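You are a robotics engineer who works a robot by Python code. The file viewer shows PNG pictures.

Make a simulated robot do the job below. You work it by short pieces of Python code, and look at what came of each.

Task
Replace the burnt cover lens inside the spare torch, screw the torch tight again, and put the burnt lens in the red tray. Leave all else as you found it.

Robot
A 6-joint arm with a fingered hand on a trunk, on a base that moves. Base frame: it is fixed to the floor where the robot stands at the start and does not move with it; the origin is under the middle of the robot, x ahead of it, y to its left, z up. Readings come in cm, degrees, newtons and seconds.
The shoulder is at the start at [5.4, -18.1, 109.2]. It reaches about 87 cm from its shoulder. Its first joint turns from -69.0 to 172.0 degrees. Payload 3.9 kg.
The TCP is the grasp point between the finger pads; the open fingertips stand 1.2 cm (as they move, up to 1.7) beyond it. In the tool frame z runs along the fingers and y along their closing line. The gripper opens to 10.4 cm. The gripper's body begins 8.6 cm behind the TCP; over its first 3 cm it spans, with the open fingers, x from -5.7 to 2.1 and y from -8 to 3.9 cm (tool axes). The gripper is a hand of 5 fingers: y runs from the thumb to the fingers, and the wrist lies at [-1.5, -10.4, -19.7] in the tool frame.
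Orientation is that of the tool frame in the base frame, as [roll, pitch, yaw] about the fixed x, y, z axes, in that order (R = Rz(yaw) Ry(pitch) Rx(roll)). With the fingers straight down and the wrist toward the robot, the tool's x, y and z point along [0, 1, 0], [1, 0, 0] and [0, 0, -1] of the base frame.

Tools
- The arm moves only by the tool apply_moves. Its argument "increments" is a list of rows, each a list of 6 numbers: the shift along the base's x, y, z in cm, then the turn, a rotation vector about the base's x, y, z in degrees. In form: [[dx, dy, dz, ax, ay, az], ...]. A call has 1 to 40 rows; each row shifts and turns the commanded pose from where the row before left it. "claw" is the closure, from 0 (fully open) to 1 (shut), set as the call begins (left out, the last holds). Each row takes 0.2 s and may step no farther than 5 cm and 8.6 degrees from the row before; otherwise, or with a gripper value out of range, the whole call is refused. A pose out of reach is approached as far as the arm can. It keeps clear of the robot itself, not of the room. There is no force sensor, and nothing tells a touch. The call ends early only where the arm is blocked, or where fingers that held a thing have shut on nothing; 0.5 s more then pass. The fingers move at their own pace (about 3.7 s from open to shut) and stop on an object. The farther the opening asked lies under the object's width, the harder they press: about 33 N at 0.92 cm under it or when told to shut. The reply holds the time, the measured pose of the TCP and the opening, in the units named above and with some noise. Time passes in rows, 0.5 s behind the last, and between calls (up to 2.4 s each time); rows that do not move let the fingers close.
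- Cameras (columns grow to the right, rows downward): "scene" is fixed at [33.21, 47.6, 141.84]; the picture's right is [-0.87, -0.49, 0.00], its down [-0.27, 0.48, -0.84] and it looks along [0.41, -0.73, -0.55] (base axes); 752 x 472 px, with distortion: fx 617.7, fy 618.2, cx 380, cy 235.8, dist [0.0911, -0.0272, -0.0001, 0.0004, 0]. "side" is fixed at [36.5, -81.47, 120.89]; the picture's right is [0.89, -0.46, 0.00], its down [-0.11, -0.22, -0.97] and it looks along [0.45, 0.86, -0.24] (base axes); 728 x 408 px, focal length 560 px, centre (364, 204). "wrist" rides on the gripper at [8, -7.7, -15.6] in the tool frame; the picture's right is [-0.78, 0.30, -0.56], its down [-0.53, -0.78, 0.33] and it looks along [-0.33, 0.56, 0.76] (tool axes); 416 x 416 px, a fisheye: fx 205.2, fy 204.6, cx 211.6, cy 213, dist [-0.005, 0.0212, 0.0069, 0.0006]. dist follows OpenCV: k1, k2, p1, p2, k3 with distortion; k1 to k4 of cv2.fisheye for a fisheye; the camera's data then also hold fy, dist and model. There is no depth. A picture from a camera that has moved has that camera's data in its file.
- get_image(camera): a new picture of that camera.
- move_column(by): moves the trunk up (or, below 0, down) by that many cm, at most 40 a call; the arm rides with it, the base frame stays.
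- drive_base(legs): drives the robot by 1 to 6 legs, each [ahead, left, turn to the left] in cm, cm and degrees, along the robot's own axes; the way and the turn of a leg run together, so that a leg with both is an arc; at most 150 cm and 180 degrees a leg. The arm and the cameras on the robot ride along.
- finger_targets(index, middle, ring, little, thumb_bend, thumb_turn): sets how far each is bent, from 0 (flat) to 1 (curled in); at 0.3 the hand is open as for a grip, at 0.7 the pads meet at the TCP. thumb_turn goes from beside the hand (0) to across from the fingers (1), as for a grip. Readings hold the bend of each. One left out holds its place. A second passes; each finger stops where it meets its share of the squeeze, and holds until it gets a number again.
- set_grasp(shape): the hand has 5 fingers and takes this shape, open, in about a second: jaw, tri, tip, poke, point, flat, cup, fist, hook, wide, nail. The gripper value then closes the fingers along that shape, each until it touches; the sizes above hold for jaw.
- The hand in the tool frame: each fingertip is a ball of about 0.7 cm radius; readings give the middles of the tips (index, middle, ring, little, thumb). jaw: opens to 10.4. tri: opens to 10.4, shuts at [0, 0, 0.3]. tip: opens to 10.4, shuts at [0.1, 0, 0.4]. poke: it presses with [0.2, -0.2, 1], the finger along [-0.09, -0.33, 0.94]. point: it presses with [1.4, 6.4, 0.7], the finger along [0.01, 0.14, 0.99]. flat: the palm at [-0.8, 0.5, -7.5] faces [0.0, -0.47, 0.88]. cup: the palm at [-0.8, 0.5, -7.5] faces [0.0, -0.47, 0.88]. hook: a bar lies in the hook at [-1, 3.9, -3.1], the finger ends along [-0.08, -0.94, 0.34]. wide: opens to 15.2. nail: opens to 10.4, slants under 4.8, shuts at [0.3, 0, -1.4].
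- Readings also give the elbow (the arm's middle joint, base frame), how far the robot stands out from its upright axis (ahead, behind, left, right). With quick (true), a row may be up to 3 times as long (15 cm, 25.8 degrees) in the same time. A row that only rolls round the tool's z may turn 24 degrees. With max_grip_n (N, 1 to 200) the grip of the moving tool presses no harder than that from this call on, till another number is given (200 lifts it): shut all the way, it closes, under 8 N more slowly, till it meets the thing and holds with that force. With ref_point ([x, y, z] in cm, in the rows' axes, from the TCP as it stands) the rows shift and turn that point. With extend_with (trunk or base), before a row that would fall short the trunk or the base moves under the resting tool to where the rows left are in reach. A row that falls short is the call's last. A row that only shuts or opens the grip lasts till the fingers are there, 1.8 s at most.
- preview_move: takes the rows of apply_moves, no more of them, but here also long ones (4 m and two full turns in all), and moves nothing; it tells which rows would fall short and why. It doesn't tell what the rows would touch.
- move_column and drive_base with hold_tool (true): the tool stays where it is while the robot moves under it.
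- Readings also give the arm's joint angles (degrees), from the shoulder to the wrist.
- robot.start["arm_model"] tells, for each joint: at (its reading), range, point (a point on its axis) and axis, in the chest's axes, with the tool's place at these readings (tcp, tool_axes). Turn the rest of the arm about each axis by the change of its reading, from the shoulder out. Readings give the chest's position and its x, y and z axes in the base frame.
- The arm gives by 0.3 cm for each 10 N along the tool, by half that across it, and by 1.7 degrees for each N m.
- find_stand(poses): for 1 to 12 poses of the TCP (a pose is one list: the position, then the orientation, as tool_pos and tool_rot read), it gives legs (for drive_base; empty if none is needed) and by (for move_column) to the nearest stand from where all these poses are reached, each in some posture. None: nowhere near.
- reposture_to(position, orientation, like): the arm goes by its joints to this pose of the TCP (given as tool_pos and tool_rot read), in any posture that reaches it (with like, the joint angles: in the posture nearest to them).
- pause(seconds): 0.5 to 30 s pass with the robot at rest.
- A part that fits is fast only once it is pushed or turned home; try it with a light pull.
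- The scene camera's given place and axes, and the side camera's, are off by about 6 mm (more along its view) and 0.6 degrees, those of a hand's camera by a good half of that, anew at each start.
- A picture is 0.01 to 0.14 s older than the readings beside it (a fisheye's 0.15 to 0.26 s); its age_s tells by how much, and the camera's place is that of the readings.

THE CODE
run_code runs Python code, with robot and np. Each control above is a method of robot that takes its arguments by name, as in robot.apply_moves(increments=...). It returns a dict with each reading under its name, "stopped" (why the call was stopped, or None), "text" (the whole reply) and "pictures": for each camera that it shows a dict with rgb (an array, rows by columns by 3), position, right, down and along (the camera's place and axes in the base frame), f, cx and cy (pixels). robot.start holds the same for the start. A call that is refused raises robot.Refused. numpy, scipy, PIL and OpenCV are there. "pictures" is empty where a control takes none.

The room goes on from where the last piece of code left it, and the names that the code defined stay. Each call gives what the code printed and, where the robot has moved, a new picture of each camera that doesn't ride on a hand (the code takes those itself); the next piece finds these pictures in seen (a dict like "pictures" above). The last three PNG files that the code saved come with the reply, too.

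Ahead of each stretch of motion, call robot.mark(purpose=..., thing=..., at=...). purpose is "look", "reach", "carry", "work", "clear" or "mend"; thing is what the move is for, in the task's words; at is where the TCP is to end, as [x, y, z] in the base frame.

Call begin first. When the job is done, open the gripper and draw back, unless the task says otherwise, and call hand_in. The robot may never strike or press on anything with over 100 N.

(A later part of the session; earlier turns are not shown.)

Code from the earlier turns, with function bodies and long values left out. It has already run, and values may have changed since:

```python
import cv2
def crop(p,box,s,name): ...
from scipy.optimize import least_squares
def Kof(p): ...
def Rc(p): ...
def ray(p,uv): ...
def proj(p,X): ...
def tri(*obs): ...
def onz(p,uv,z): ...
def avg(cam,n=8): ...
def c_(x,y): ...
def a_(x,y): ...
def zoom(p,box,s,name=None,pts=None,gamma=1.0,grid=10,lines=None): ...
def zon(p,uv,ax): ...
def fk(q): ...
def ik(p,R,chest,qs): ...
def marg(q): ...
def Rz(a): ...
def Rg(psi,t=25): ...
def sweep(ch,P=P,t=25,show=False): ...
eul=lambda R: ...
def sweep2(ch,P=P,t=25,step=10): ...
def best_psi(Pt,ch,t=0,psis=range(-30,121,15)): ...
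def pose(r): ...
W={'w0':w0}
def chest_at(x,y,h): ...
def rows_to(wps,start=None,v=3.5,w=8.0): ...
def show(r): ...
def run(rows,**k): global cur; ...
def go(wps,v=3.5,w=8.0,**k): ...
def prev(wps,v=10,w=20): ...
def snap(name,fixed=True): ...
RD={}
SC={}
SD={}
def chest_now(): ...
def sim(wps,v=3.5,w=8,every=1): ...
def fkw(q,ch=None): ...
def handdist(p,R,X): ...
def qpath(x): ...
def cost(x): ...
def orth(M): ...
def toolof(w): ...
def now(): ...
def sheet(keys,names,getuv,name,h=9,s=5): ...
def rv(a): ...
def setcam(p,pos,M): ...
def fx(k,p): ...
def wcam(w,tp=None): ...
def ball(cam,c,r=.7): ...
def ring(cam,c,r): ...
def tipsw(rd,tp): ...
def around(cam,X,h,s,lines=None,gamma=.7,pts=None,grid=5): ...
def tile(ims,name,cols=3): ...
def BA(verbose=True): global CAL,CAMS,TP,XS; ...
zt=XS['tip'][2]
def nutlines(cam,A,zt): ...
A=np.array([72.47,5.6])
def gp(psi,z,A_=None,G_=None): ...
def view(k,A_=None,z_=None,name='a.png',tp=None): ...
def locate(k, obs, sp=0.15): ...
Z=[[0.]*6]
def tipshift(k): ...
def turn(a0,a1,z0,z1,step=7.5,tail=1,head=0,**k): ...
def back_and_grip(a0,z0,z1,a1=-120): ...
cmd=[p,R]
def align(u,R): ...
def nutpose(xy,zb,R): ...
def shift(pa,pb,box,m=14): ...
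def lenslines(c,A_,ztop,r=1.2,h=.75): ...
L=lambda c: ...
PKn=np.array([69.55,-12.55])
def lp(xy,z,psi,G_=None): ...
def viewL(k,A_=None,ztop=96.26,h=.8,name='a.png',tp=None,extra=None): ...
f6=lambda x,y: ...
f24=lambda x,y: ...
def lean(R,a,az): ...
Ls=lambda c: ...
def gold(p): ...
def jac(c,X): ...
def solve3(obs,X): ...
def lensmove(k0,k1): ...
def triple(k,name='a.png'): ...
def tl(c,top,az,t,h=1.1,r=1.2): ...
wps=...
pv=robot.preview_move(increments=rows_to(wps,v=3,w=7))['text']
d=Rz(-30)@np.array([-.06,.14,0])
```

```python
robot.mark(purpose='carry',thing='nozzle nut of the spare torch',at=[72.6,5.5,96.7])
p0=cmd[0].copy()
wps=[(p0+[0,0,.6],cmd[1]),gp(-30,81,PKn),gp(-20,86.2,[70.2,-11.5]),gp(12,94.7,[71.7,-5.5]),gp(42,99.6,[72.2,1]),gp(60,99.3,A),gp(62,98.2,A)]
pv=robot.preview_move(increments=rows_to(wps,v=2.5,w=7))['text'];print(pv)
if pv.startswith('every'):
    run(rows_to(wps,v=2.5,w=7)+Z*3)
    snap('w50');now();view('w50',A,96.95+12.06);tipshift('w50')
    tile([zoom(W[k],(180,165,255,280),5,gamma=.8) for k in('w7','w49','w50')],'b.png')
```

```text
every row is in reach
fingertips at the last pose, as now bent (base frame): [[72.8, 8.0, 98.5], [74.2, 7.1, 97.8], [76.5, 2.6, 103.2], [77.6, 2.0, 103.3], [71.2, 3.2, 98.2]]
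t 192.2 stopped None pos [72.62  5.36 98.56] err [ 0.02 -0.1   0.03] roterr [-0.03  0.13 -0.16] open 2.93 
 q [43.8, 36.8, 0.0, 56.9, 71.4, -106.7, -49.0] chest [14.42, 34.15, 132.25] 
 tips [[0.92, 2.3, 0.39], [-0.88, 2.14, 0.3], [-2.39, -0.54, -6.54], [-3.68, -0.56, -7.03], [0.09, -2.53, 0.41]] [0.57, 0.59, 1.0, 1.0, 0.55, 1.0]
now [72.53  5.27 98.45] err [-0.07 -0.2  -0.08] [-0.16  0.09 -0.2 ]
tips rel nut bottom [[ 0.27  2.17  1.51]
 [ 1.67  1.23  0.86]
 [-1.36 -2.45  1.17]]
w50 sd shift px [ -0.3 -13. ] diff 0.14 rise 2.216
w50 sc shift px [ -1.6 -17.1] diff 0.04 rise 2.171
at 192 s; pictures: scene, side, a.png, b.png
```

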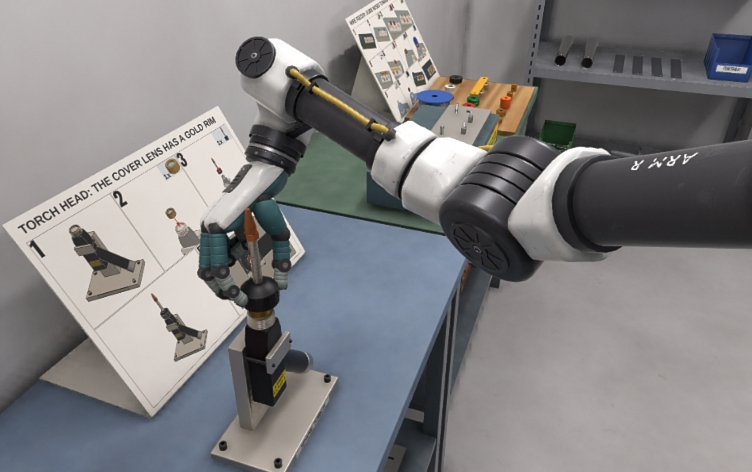

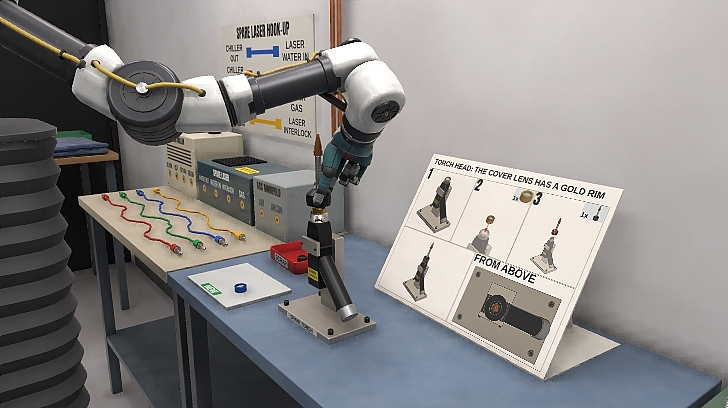

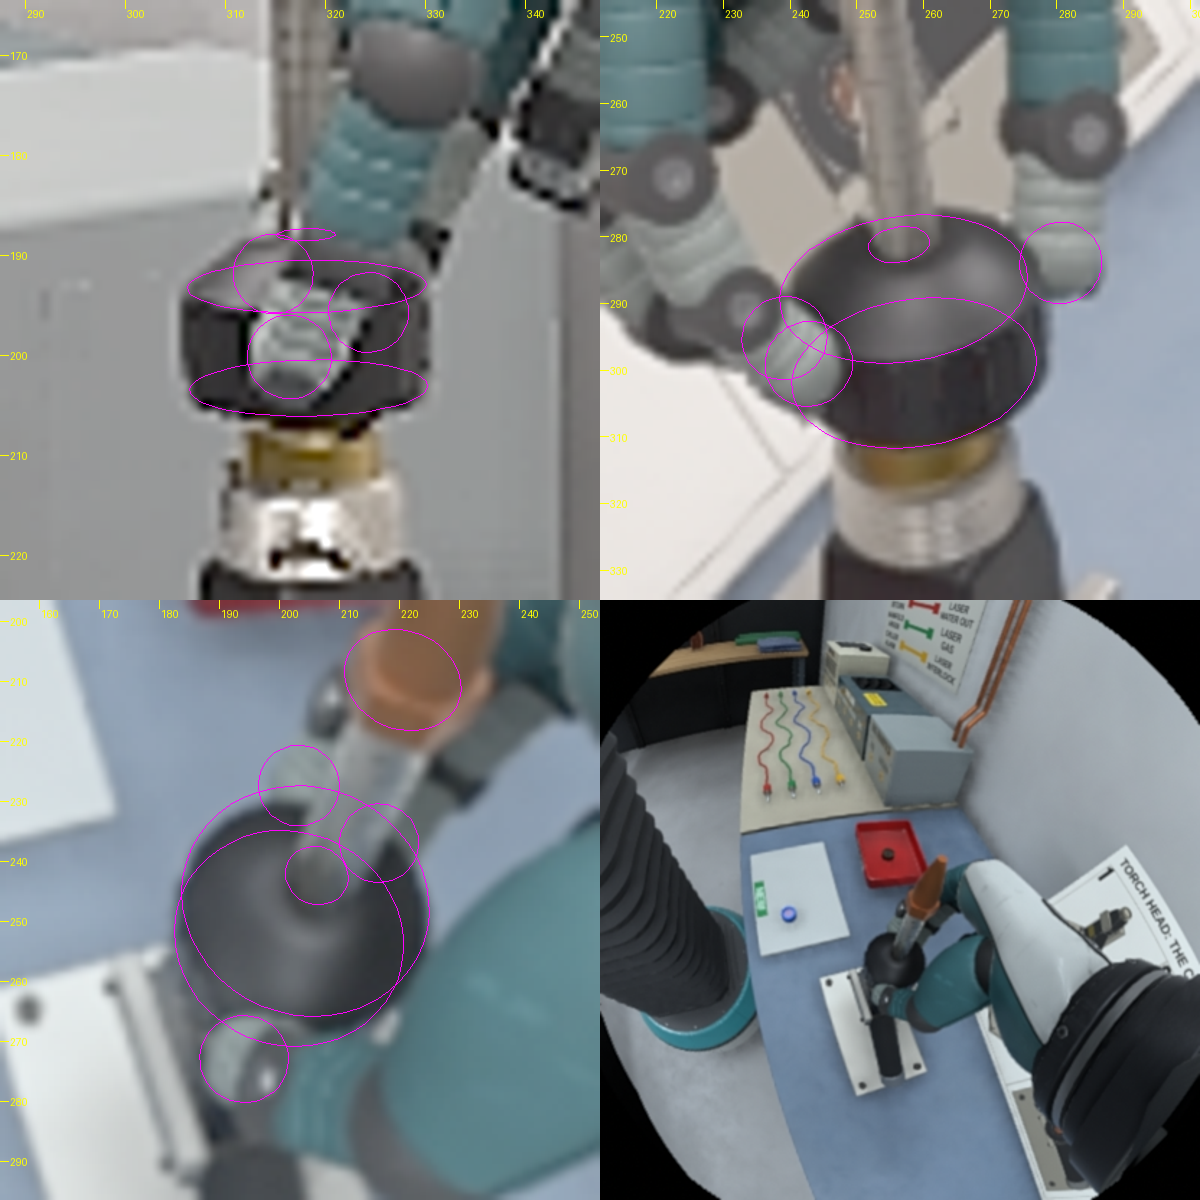

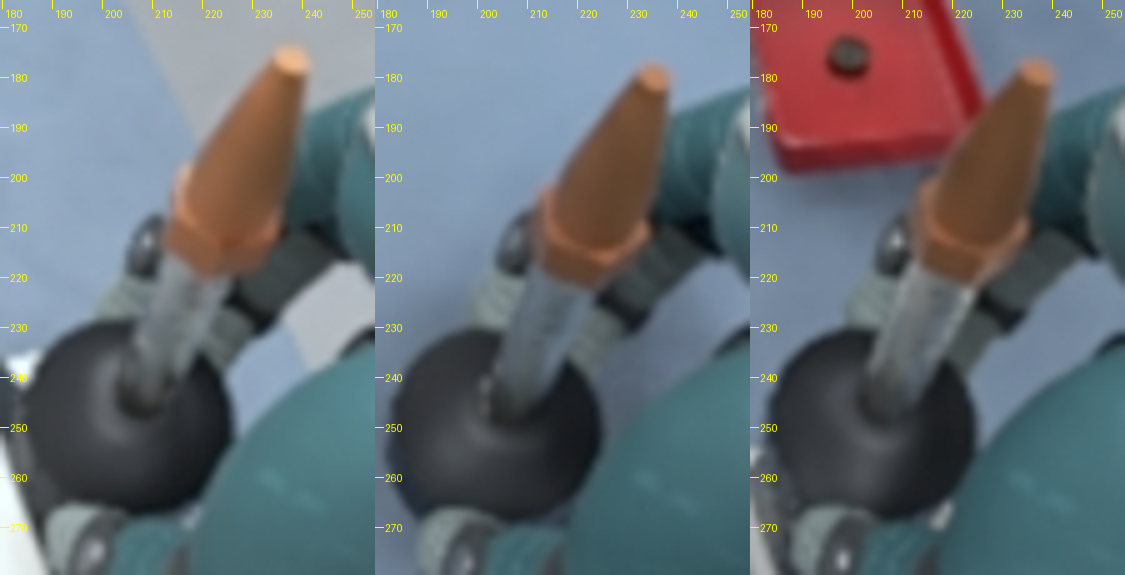

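```python
def nutoff(k,ref='w27',z0=.355):
    out=[]
    for Xc,bsc,bsd in[(np.r_[A,95.6+z0],(249,289,279,322),(304,198,332,216)),(np.r_[A,105+z0],(244,224,259,258),(313,143,322,167))]:
        a=shift(SC[ref],SC[k],bsc,20);b=shift(SD[ref],SD[k],bsd,16)
        s=least_squares(lambda d:np.r_[(proj(CAMS['sc'],Xc+d)-proj(CAMS['sc'],Xc))[0]-a[0],(proj(CAMS['sd'],Xc+d)-proj(CAMS['sd'],Xc))[0]-b[0]],np.zeros(3))
        print(a,b,'mm',(s.x+[0,0,z0])*10,'res',s.fun);out.append(s.x+[0,0,z0])
    t=np.degrees((out[1]-out[0])[:2]/9.4);print('lean deg',t);return out[0],t
o,t=nutoff('w50')
nutoff('w25');nutoff('w29')
tile([zoom(SC['w27'],(232,283,284,335),11,gamma=.6,grid=5),zoom(SC['w50'],(232,270,284,322),11,gamma=.6,grid=5),zoom(SD['w27'],(300,190,336,226),16,gamma=.6,grid=5),zoom(SD['w50'],(300,180,336,216),16,gamma=.6,grid=5)],'a.png',2)
```

```text
(array([  0. , -13.7]), 0.8842430114746094) (array([ -0.7, -10.3]), 0.814701497554779) mm [-1.25 -1.5  22.68] res [ 0.09  0.14  0.17 -0.2 ]
(array([ -1. , -15.1]), 0.6552791595458984) (array([  0. , -10.6]), 0.9541801810264587) mm [-0.12 -1.27 21.79] res [ 0.02  0.03  0.03 -0.05]
lean deg [0.69 0.14]
(array([0. , 0.3]), 0.9802206754684448) (array([-0.1,  0.8]), 0.9132710695266724) mm [ 0.12 -0.24  2.61] res [ 0.13  0.19  0.23 -0.25]
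(array([0.1, 1.2]), 0.9086617231369019) (array([0. , 0.5]), 0.9762042164802551) mm [-0.13  0.29  2.38] res [-0.06 -0.12 -0.12  0.17]
lean deg [-0.16  0.32]
(array([ 0.5, -2.9]), 0.9247037768363953) (array([-0.5, -2.3]), 0.9024353623390198) mm [-0.97 -0.37  7.9 ] res [ 0.01  0.02  0.02 -0.03]
(array([ 0.3, -3.5]), 0.8427859544754028) (array([ 0.6, -2.2]), 0.9040765762329102) mm [ 0.36 -1.44  7.21] res [-0.05 -0.11 -0.11  0.15]
lean deg [ 0.81 -0.65]
at 192 s; pictures: a.png
```

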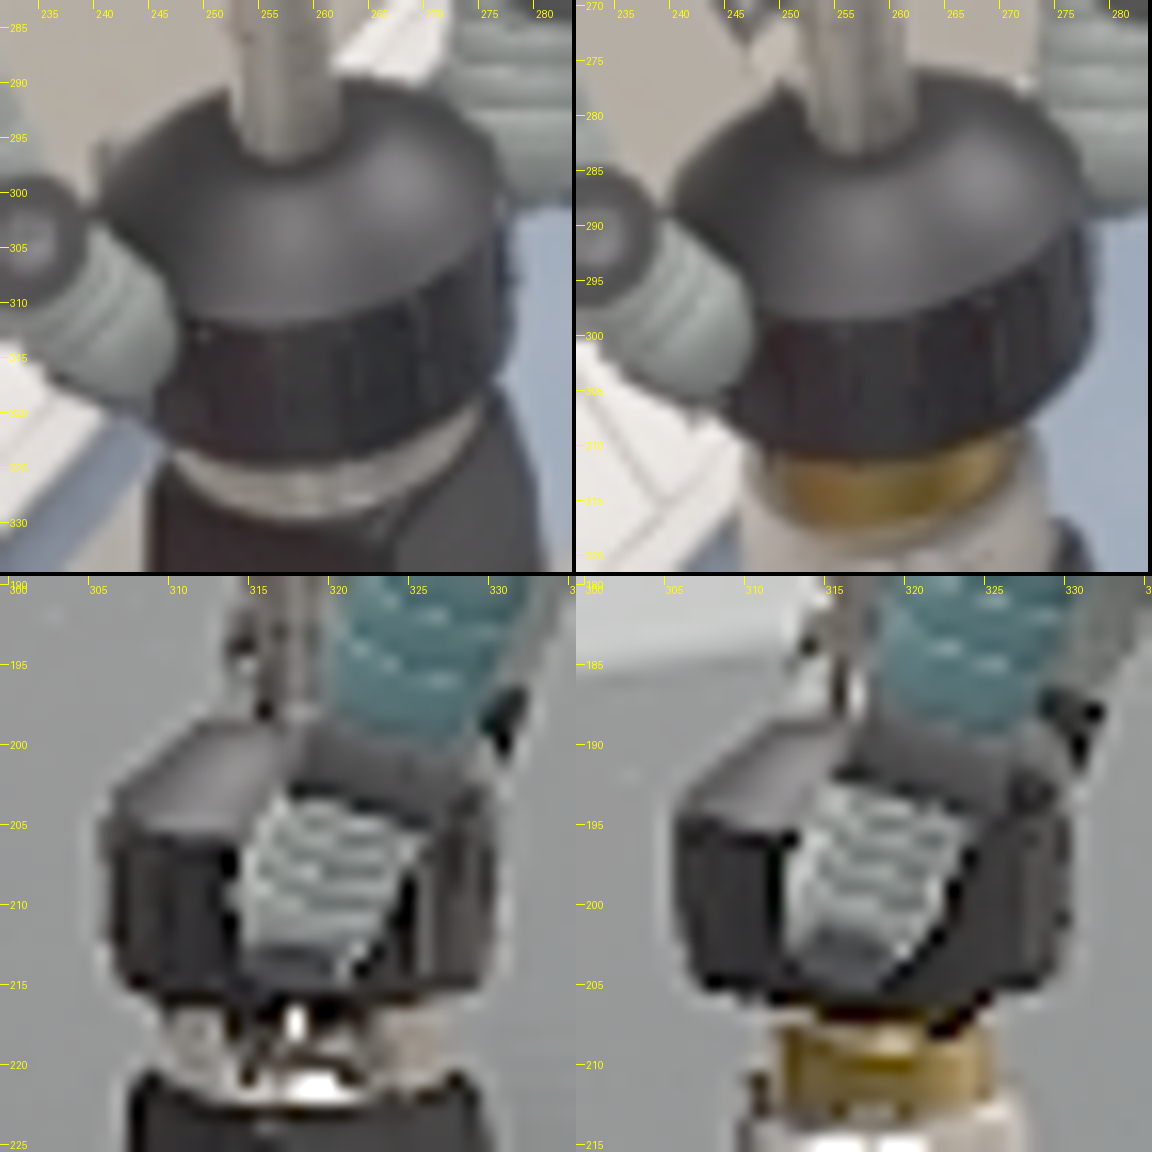

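```python
run([[.06,.12,-.3,0,0,0],[.02,.045,-.4,0,0,0],[0,0,-.35,0,0,0],[0,0,-.2,0,0,0]]+Z*2)
snap('w51');now();nutoff('w51')
def nv(k,dv):
    tile([zoom(SC['w27'],(232,283,284,335),11,gamma=.6,grid=5),zoom(SC[k],(232,283-dv,284,335-dv),11,gamma=.6,grid=5),zoom(SD['w27'],(300,190,336,226),16,gamma=.6,grid=5),zoom(SD[k],(300,190-dv,336,226-dv),16,gamma=.6,grid=5)],'a.png',2)
nv('w51',4)
```

```text
t 193.4 stopped None pos [72.8   5.52 97.24] err [ 0.12 -0.11 -0.04] roterr [ 0.01  0.22 -0.16] open 2.93 
 q [43.9, 35.9, 0.0, 54.6, 70.0, -105.5, -50.9] chest [14.42, 34.16, 132.25] 
 tips [[0.92, 2.3, 0.39], [-0.88, 2.14, 0.3], [-2.39, -0.54, -6.54], [-3.68, -0.56, -7.03], [0.09, -2.53, 0.41]] [0.57, 0.59, 1.0, 1.0, 0.55, 1.0]
now [72.66  5.44 97.06] err [-0.02 -0.19 -0.23] [-0.11  0.21 -0.21]
(array([-0.3, -2.9]), 0.9129588007926941) (array([-0.8, -2.7]), 0.8195028305053711) mm [-0.87  0.75  8.54] res [ 0.07  0.1   0.12 -0.13]
(array([-1.2, -3.2]), 0.7246946692466736) (array([ 0.1, -2.6]), 0.9519935846328735) mm [0.51 0.65 7.82] res [-0.01 -0.01 -0.01  0.02]
lean deg [ 0.84 -0.06]
at 193 s; pictures: scene, side, a.png
```

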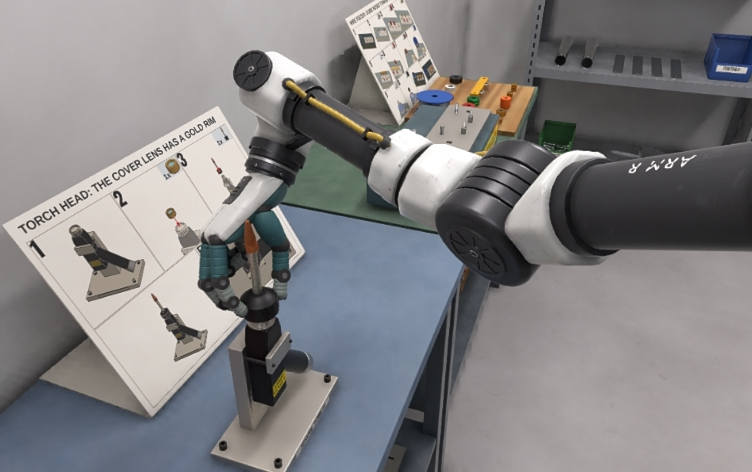

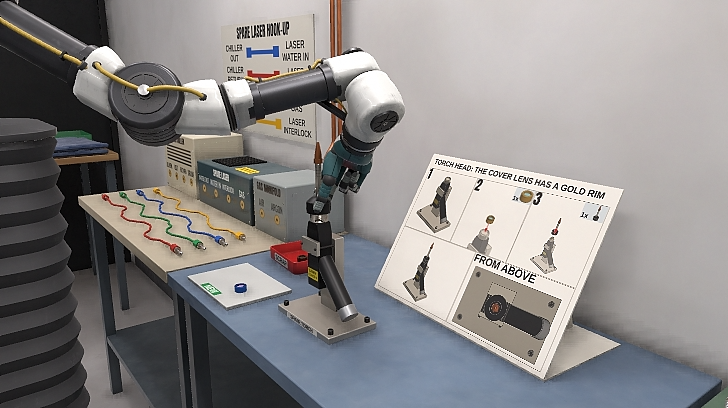

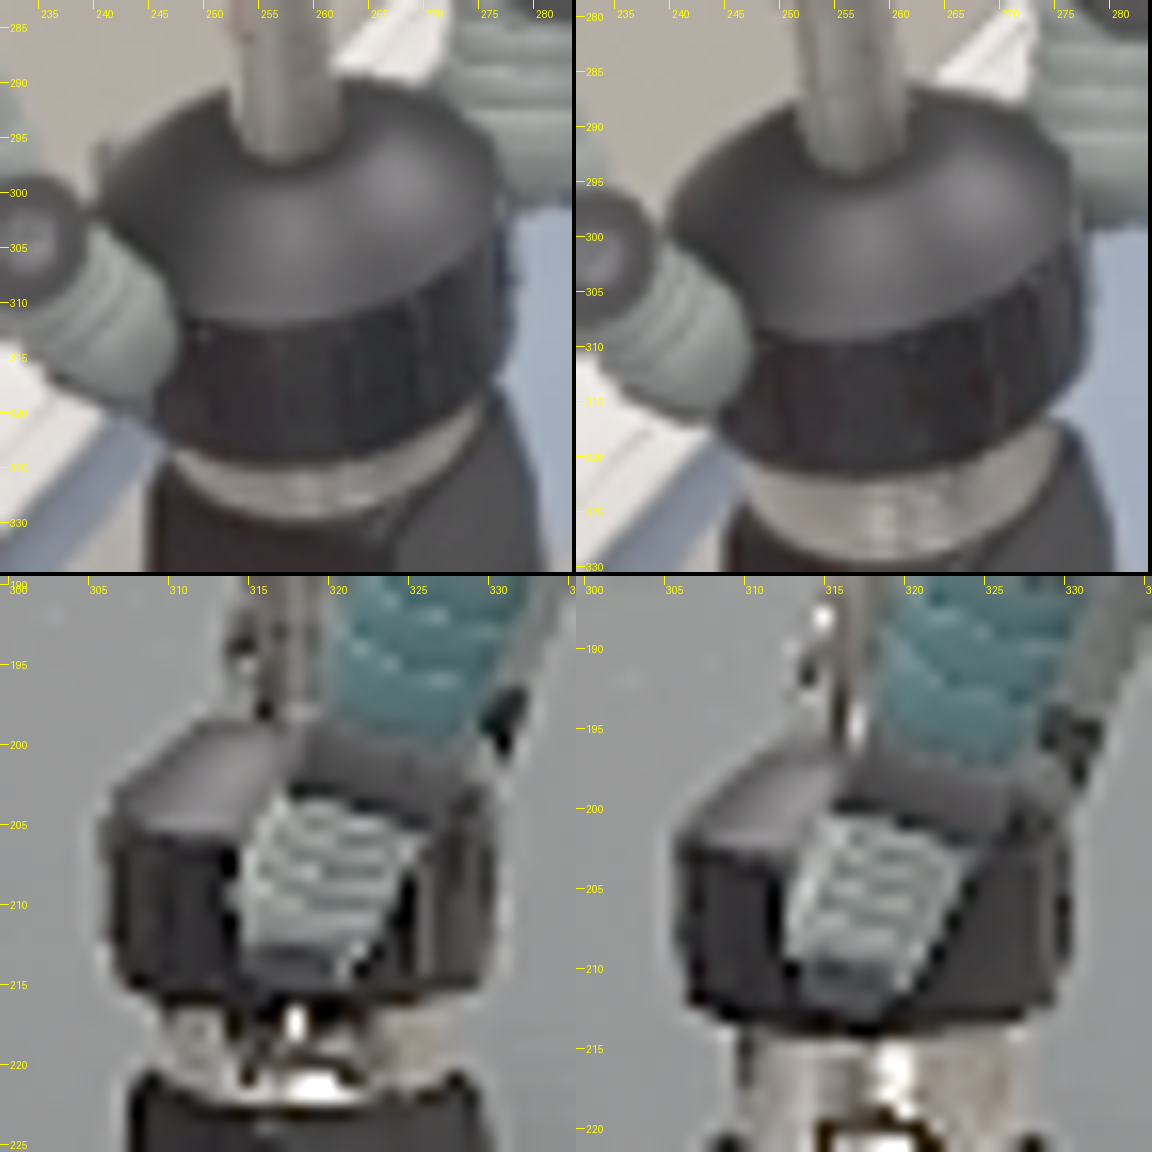

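```python
run([[.02,-.03,-.13,0,0,0]]+[[0,0,-.14,0,0,0]]*3+Z*2)
snap('w52');now();nutoff('w52');nv('w52',0)
print(shift(W['w51'],W['w52'],(215,175,245,222),5),shift(W['w51'],W['w52'],(184,228,225,266),5))
```

```text
t 194.7 stopped None pos [72.59  5.57 96.86] err [-0.11 -0.03  0.13] roterr [ 0.26  0.09 -0.18] open 2.95 
 q [44.1, 35.7, 0.0, 53.3, 69.7, -105.1, -52.0] chest [14.6, 34.13, 132.13] 
 tips [[0.92, 2.3, 0.39], [-0.98, 2.26, 0.39], [-2.39, -0.54, -6.54], [-3.68, -0.56, -7.03], [0.09, -2.53, 0.41]] [0.57, 0.59, 1.0, 1.0, 0.55, 1.0]
now [72.63  5.41 96.68] err [-0.07 -0.18 -0.06] [ 0.03  0.15 -0.33]
(array([-0.1, -0.2]), 0.9846937656402588) (array([-0.4, -0.1]), 0.8845645785331726) mm [-0.3   0.33  4.  ] res [ 0.09  0.13  0.16 -0.18]
(array([ 0.1, -0.2]), 0.9416846632957458) (array([ 0. , -0.1]), 0.9628526568412781) mm [-0.05 -0.13  3.74] res [ 0.  0.  0. -0.]
lean deg [ 0.15 -0.28]
(array([-0.2,  0.6]), 0.9598731994628906) (array([0.2, 0.1]), 0.9907804131507874)
at 195 s; pictures: scene, side, a.png
```

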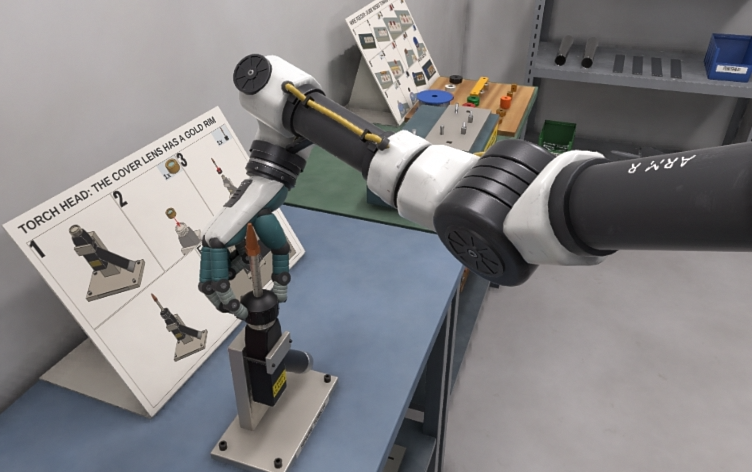

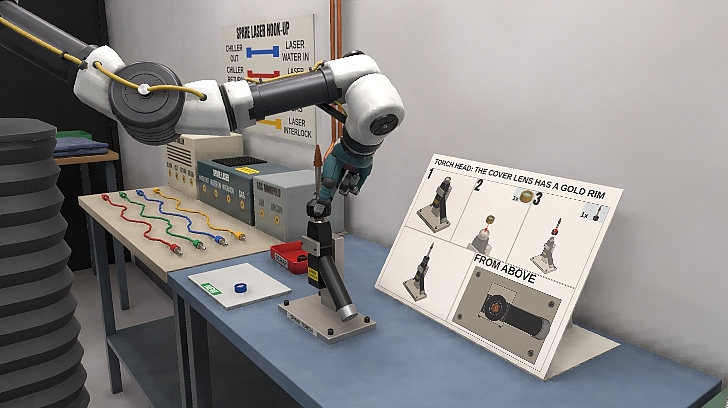

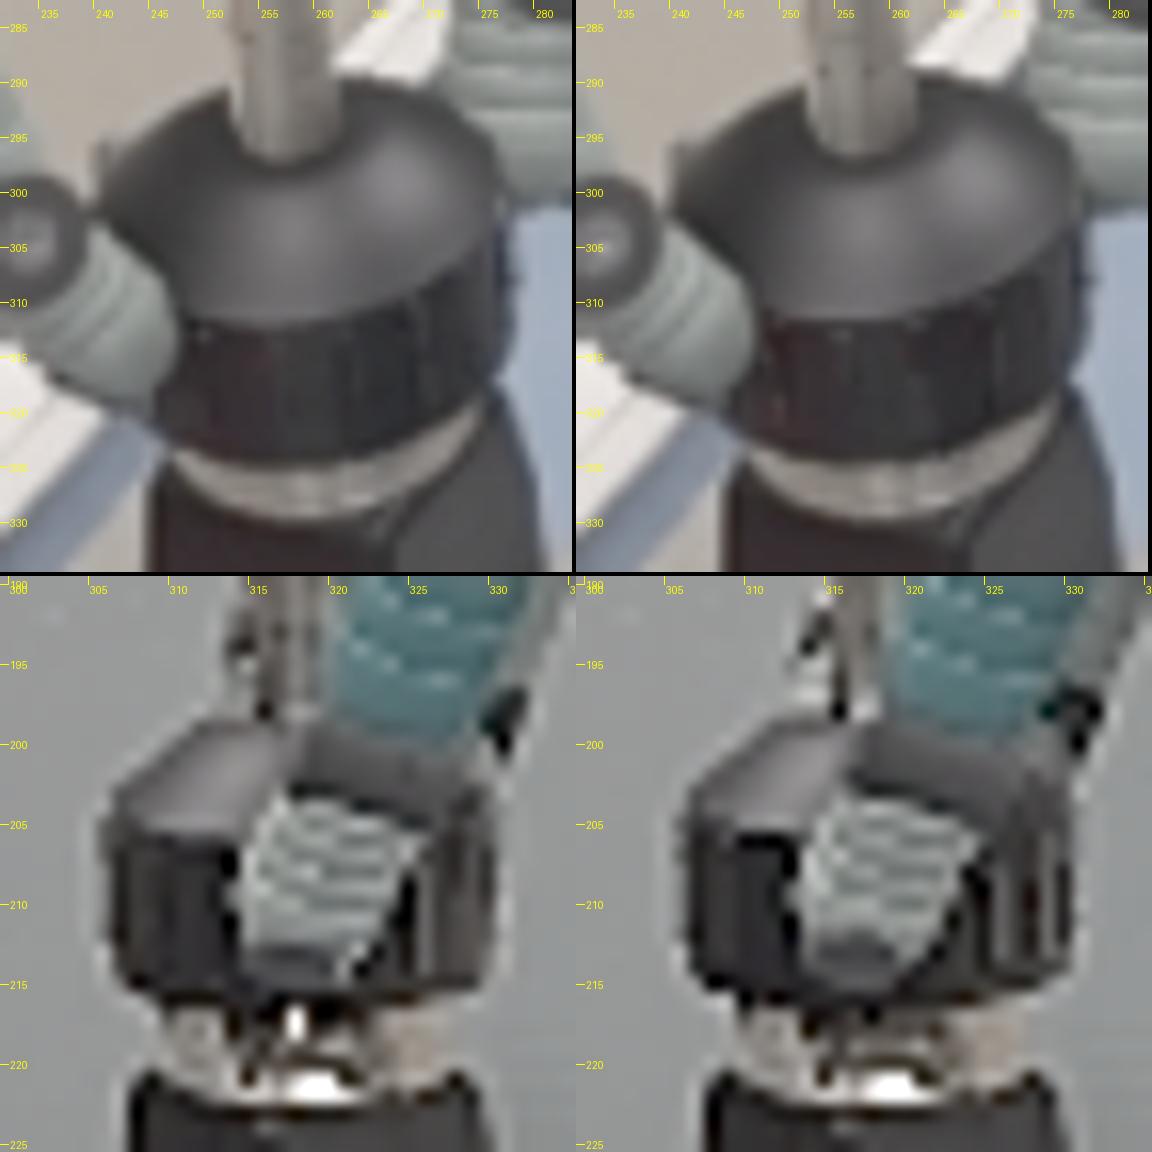

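```python
print(cmd[0]-gp(62,96.4)[0]);cmd[0]=gp(62,96.4)[0]
robot.mark(purpose='work',thing='nozzle nut of the spare torch (screw tight)',at=[72.3,5.7,96.6])
turn(62,-120,96.36,96.26,tail=2)
snap('w53');view('w53',z_=zt+.33);tipshift('w53')
tile([zoom(W[k],(180,165,255,280),5,gamma=.8) for k in('w7','w52','w53')],'b.png')
```

```text
[0.1  0.13 0.  ]
t 200.4 stopped None pos [72.24  5.82 96.79] err [-0.1   0.08  0.2 ] roterr [-0.6  -0.12 -0.4 ] open 2.89 
 q [28.4, 3.9, 0.0, 77.4, -42.3, -109.8, 124.7] chest [14.46, 34.26, 132.29] 
 tips [[0.91, 2.44, 0.37], [-0.98, 2.26, 0.39], [-2.39, -0.54, -6.54], [-3.68, -0.56, -7.03], [0.07, -2.48, 0.31]] [0.57, 0.59, 1.0, 1.0, 0.55, 1.0]
tips rel nut bottom [[-0.49 -2.33  1.61]
 [-1.88 -1.31  0.82]
 [ 1.32  2.31  1.3 ]]
w53 sd shift px [ 0.  -2.2] diff 0.02 rise 0.375
w53 sc shift px [ -1.3 -13.3] diff 0.86 rise 1.689
at 200 s; pictures: scene, side, a.png, b.png
```

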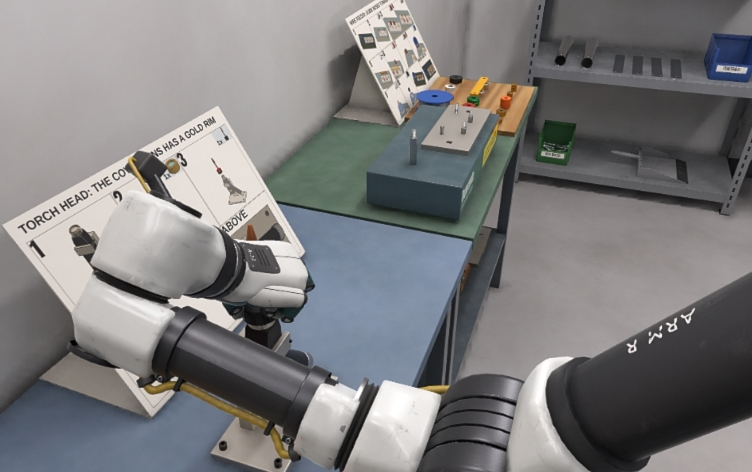

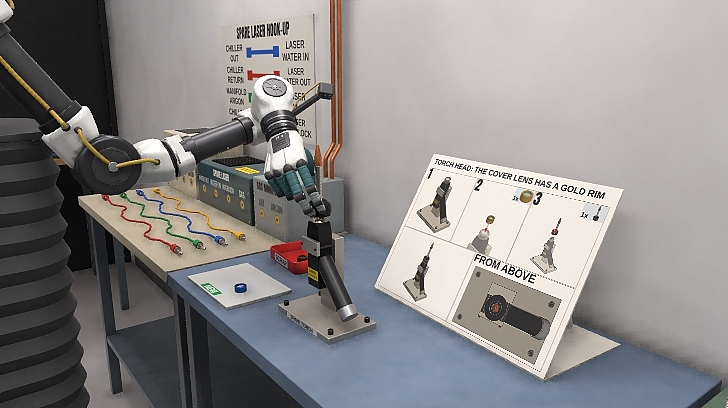

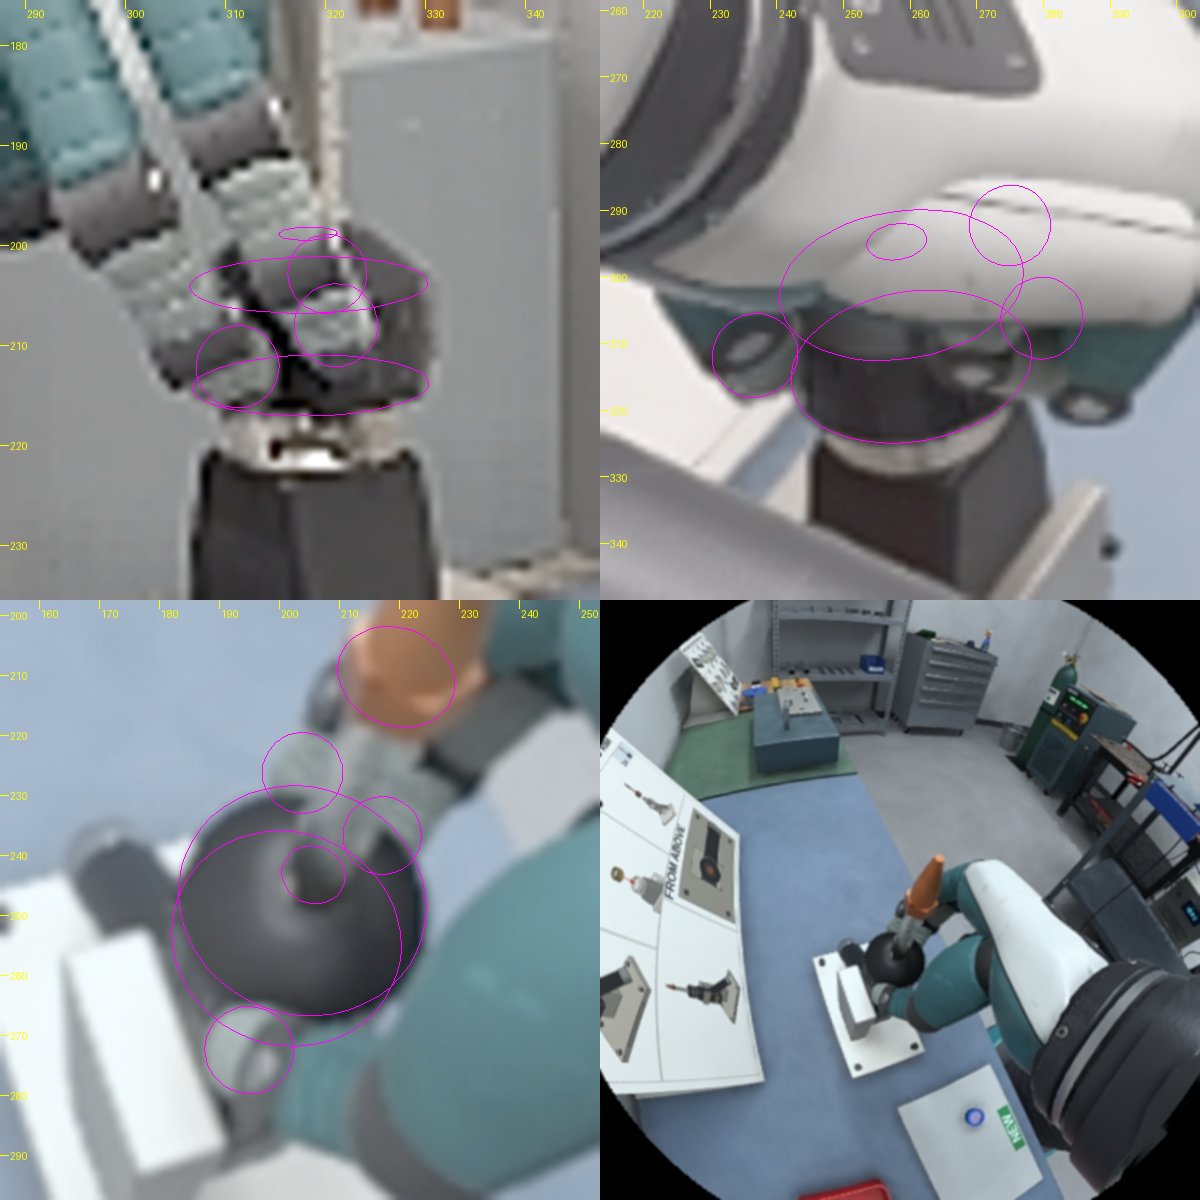

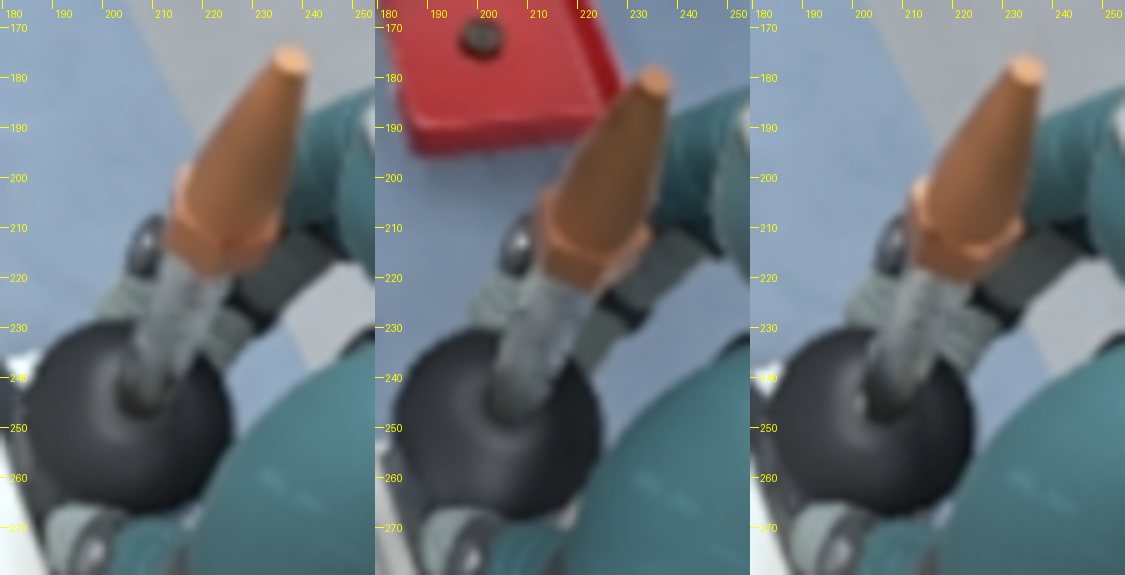

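```python
for k in('w7','w24','w26','w28','w52'): tipshift(k)
run(rows_to([gp(-120,96.7)],v=.16)+Z)
snap('w54');tipshift('w54')
```

```text
w7 sd shift px [ 0.1 -0.2] diff 0.01 rise 0.034
w7 sc shift px [-1.1 -9.9] diff 0.71 rise 1.257
w24 sd shift px [ 0.  -1.6] diff 0.01 rise 0.273
w24 sc shift px [ -1.2 -12.3] diff 0.82 rise 1.562
w26 sd shift px [ 0.  -1.9] diff 0.01 rise 0.324
w26 sc shift px [ -1.2 -12.8] diff 0.87 rise 1.625
w28 sd shift px [ 0.  -2.2] diff 0.01 rise 0.375
w28 sc shift px [ -8. -20.] diff 1.0 rise 2.539
w52 sd shift px [-0.3 -2.3] diff 0.12 rise 0.392
w52 sc shift px [-0.1 -2.5] diff 0.03 rise 0.317
t 201.5 stopped None pos [72.24  5.81 96.83] err [-0.1   0.07 -0.2 ] roterr [-0.39 -0.12 -0.42] open 2.78 
 q [28.4, 3.9, 0.0, 77.7, -42.2, -110.1, 124.4] chest [14.55, 34.32, 132.29] 
 tips [[0.87, 2.32, 0.42], [-0.93, 2.2, 0.39], [-2.39, -0.54, -6.54], [-3.68, -0.56, -7.03], [0.05, -2.48, 0.29]] [0.57, 0.58, 1.0, 1.0, 0.55, 1.0]
w54 sd shift px [ 0.  -2.3] diff 0.02 rise 0.392
w54 sc shift px [ -1.4 -13.8] diff 0.96 rise 1.752
at 202 s; pictures: scene, side
```

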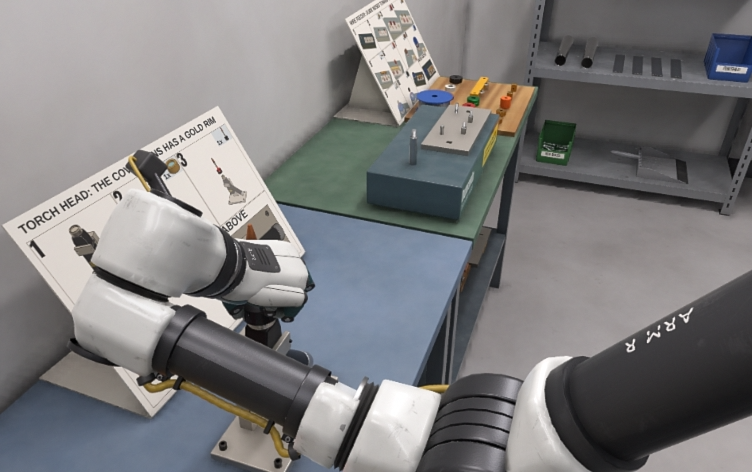

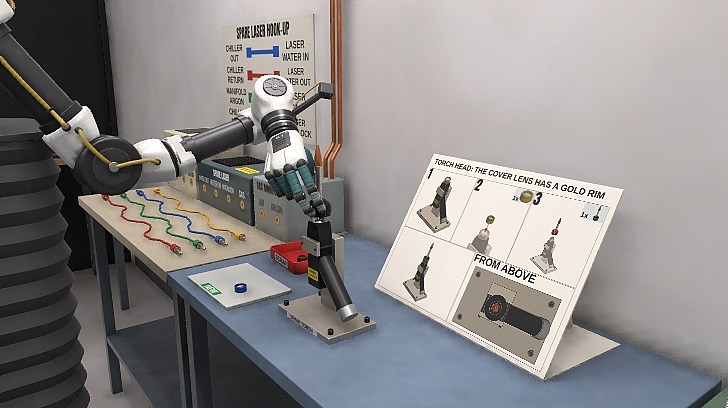

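```python
def inhand(k):
    a=shift(W['w7'],W[k],(214,192,237,221),8);b=shift(W['w7'],W[k],(190,236,222,262),6)
    return a[0],b[0]
def sdrise(k):
    u,v=np.round(proj(CAMS['sd'],[72.47,5.6,105])[0]).astype(int)
    def feat(p):
        a=p['rgb'].astype(np.float32);return cv2.resize(np.clip(a[...,0]-a[...,1]-12,0,25)[v-18:v+18,u-8:u+8],None,fx=30,fy=30,interpolation=cv2.INTER_CUBIC)
    m=cv2.matchTemplate(feat(SD[k]),feat(SD['w7'])[150:-150,90:-90],cv2.TM_SQDIFF_NORMED);mx,_,l,_=cv2.minMaxLoc(m);return round(-(l[1]-150)/30/5.87*10,2)
print([(k,sdrise(k)) for k in('w12','w18','w20','w22','w24','w26','w28','w53')])
NS=[2]
def tighten(zrel,zg,a0=62,a1=-120,step=7.5):
    i=NS[0];NS[0]+=1
    back_and_grip(-120,zrel,zg,a0)
    robot.mark(purpose='work',thing='nozzle nut of the spare torch (screw tight)',at=[float(x) for x in gp(a1,zg-.07)[0]])
    run(Z*3,claw=1.0);snap(f'g{i}')
    turn(a0,a1,zg,zg-.07*(a0-a1)/182,tail=1,step=step);snap(f'e{i}')
    print('rise mm',sdrise(f'e{i}'),inhand(f'g{i}'),inhand(f'e{i}'))
    tile([zoom(W[k],(180,165,255,280),5,gamma=.8) for k in('w7',f'g{i}',f'e{i}')],'b.png')
tighten(96.35,96.2)
view('g2',z_=zt+.35)
```

```text
[('w12', 0.57), ('w18', 1.08), ('w20', 1.48), ('w22', 1.82), ('w24', 2.44), ('w26', 3.01), ('w28', 3.41), ('w53', 3.58)]
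t 202.6 stopped None pos [72.52  5.98 96.87] err [0.18 0.24 0.19] roterr [ 0.13  0.04 -0.46] open 6.24 
 q [28.7, 4.1, 0.0, 77.4, -41.6, -110.1, 124.4] chest [14.48, 34.22, 132.27] 
 tips [[0.91, 3.88, 0.39], [-0.92, 3.91, 0.38], [-2.48, -0.69, -5.88], [-3.72, -0.69, -6.45], [-0.08, -4.05, 0.21]] [0.46, 0.46, 0.98, 0.99, 0.47, 1.0]
t 207.8 stopped None pos [72.67  5.61 96.55] err [0.07 0.15 0.02] roterr [ 0.24  0.44 -0.3 ] open 6.2 
 q [44.2, 35.5, 0.0, 52.9, 69.4, -105.0, -52.0] chest [14.57, 34.04, 132.35] 
 tips [[0.83, 3.86, 0.39], [-0.83, 3.92, 0.37], [-2.46, -0.69, -5.6], [-3.63, -0.77, -6.16], [-0.08, -4.05, 0.21]] [0.46, 0.46, 0.95, 0.96, 0.47, 0.99]
t 210.1 stopped None pos [72.66  5.58 96.58] err [0.06 0.12 0.05] roterr [ 0.11  0.4  -0.46] open 2.94 
 q [44.1, 35.5, 0.0, 53.1, 69.5, -105.0, -51.9] chest [14.57, 34.02, 132.35] 
 tips [[0.74, 2.33, 0.42], [-0.94, 2.28, 0.33], [-2.33, -0.71, -6.26], [-3.6, -0.8, -6.81], [-0.16, -2.52, 0.23]] [0.58, 0.59, 1.0, 1.0, 0.58, 1.0]
t 215.7 stopped None pos [72.33  5.73 96.47] err [-0.01 -0.01  0.01] roterr [ 0.03 -0.13 -0.56] open 2.89 
 q [28.4, 4.1, 0.0, 77.3, -41.5, -109.8, 124.9] chest [14.47, 34.31, 132.25] 
 tips [[0.74, 2.33, 0.42], [-0.94, 2.29, 0.36], [-2.45, -0.36, -6.53], [-3.72, -0.48, -7.09], [-0.16, -2.52, 0.23]] [0.57, 0.58, 1.0, 1.0, 0.58, 1.0]
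rise mm 3.01 (array([-1.2,  2.4]), array([-0.7,  1.8])) (array([-0.7,  1. ]), array([-0.3,  0.3]))
tips rel nut bottom [[ 0.49  2.34  1.4 ]
 [ 1.85  1.55  0.79]
 [-1.02 -2.35  1.22]]
at 216 s; pictures: scene, side, b.png, a.png
```

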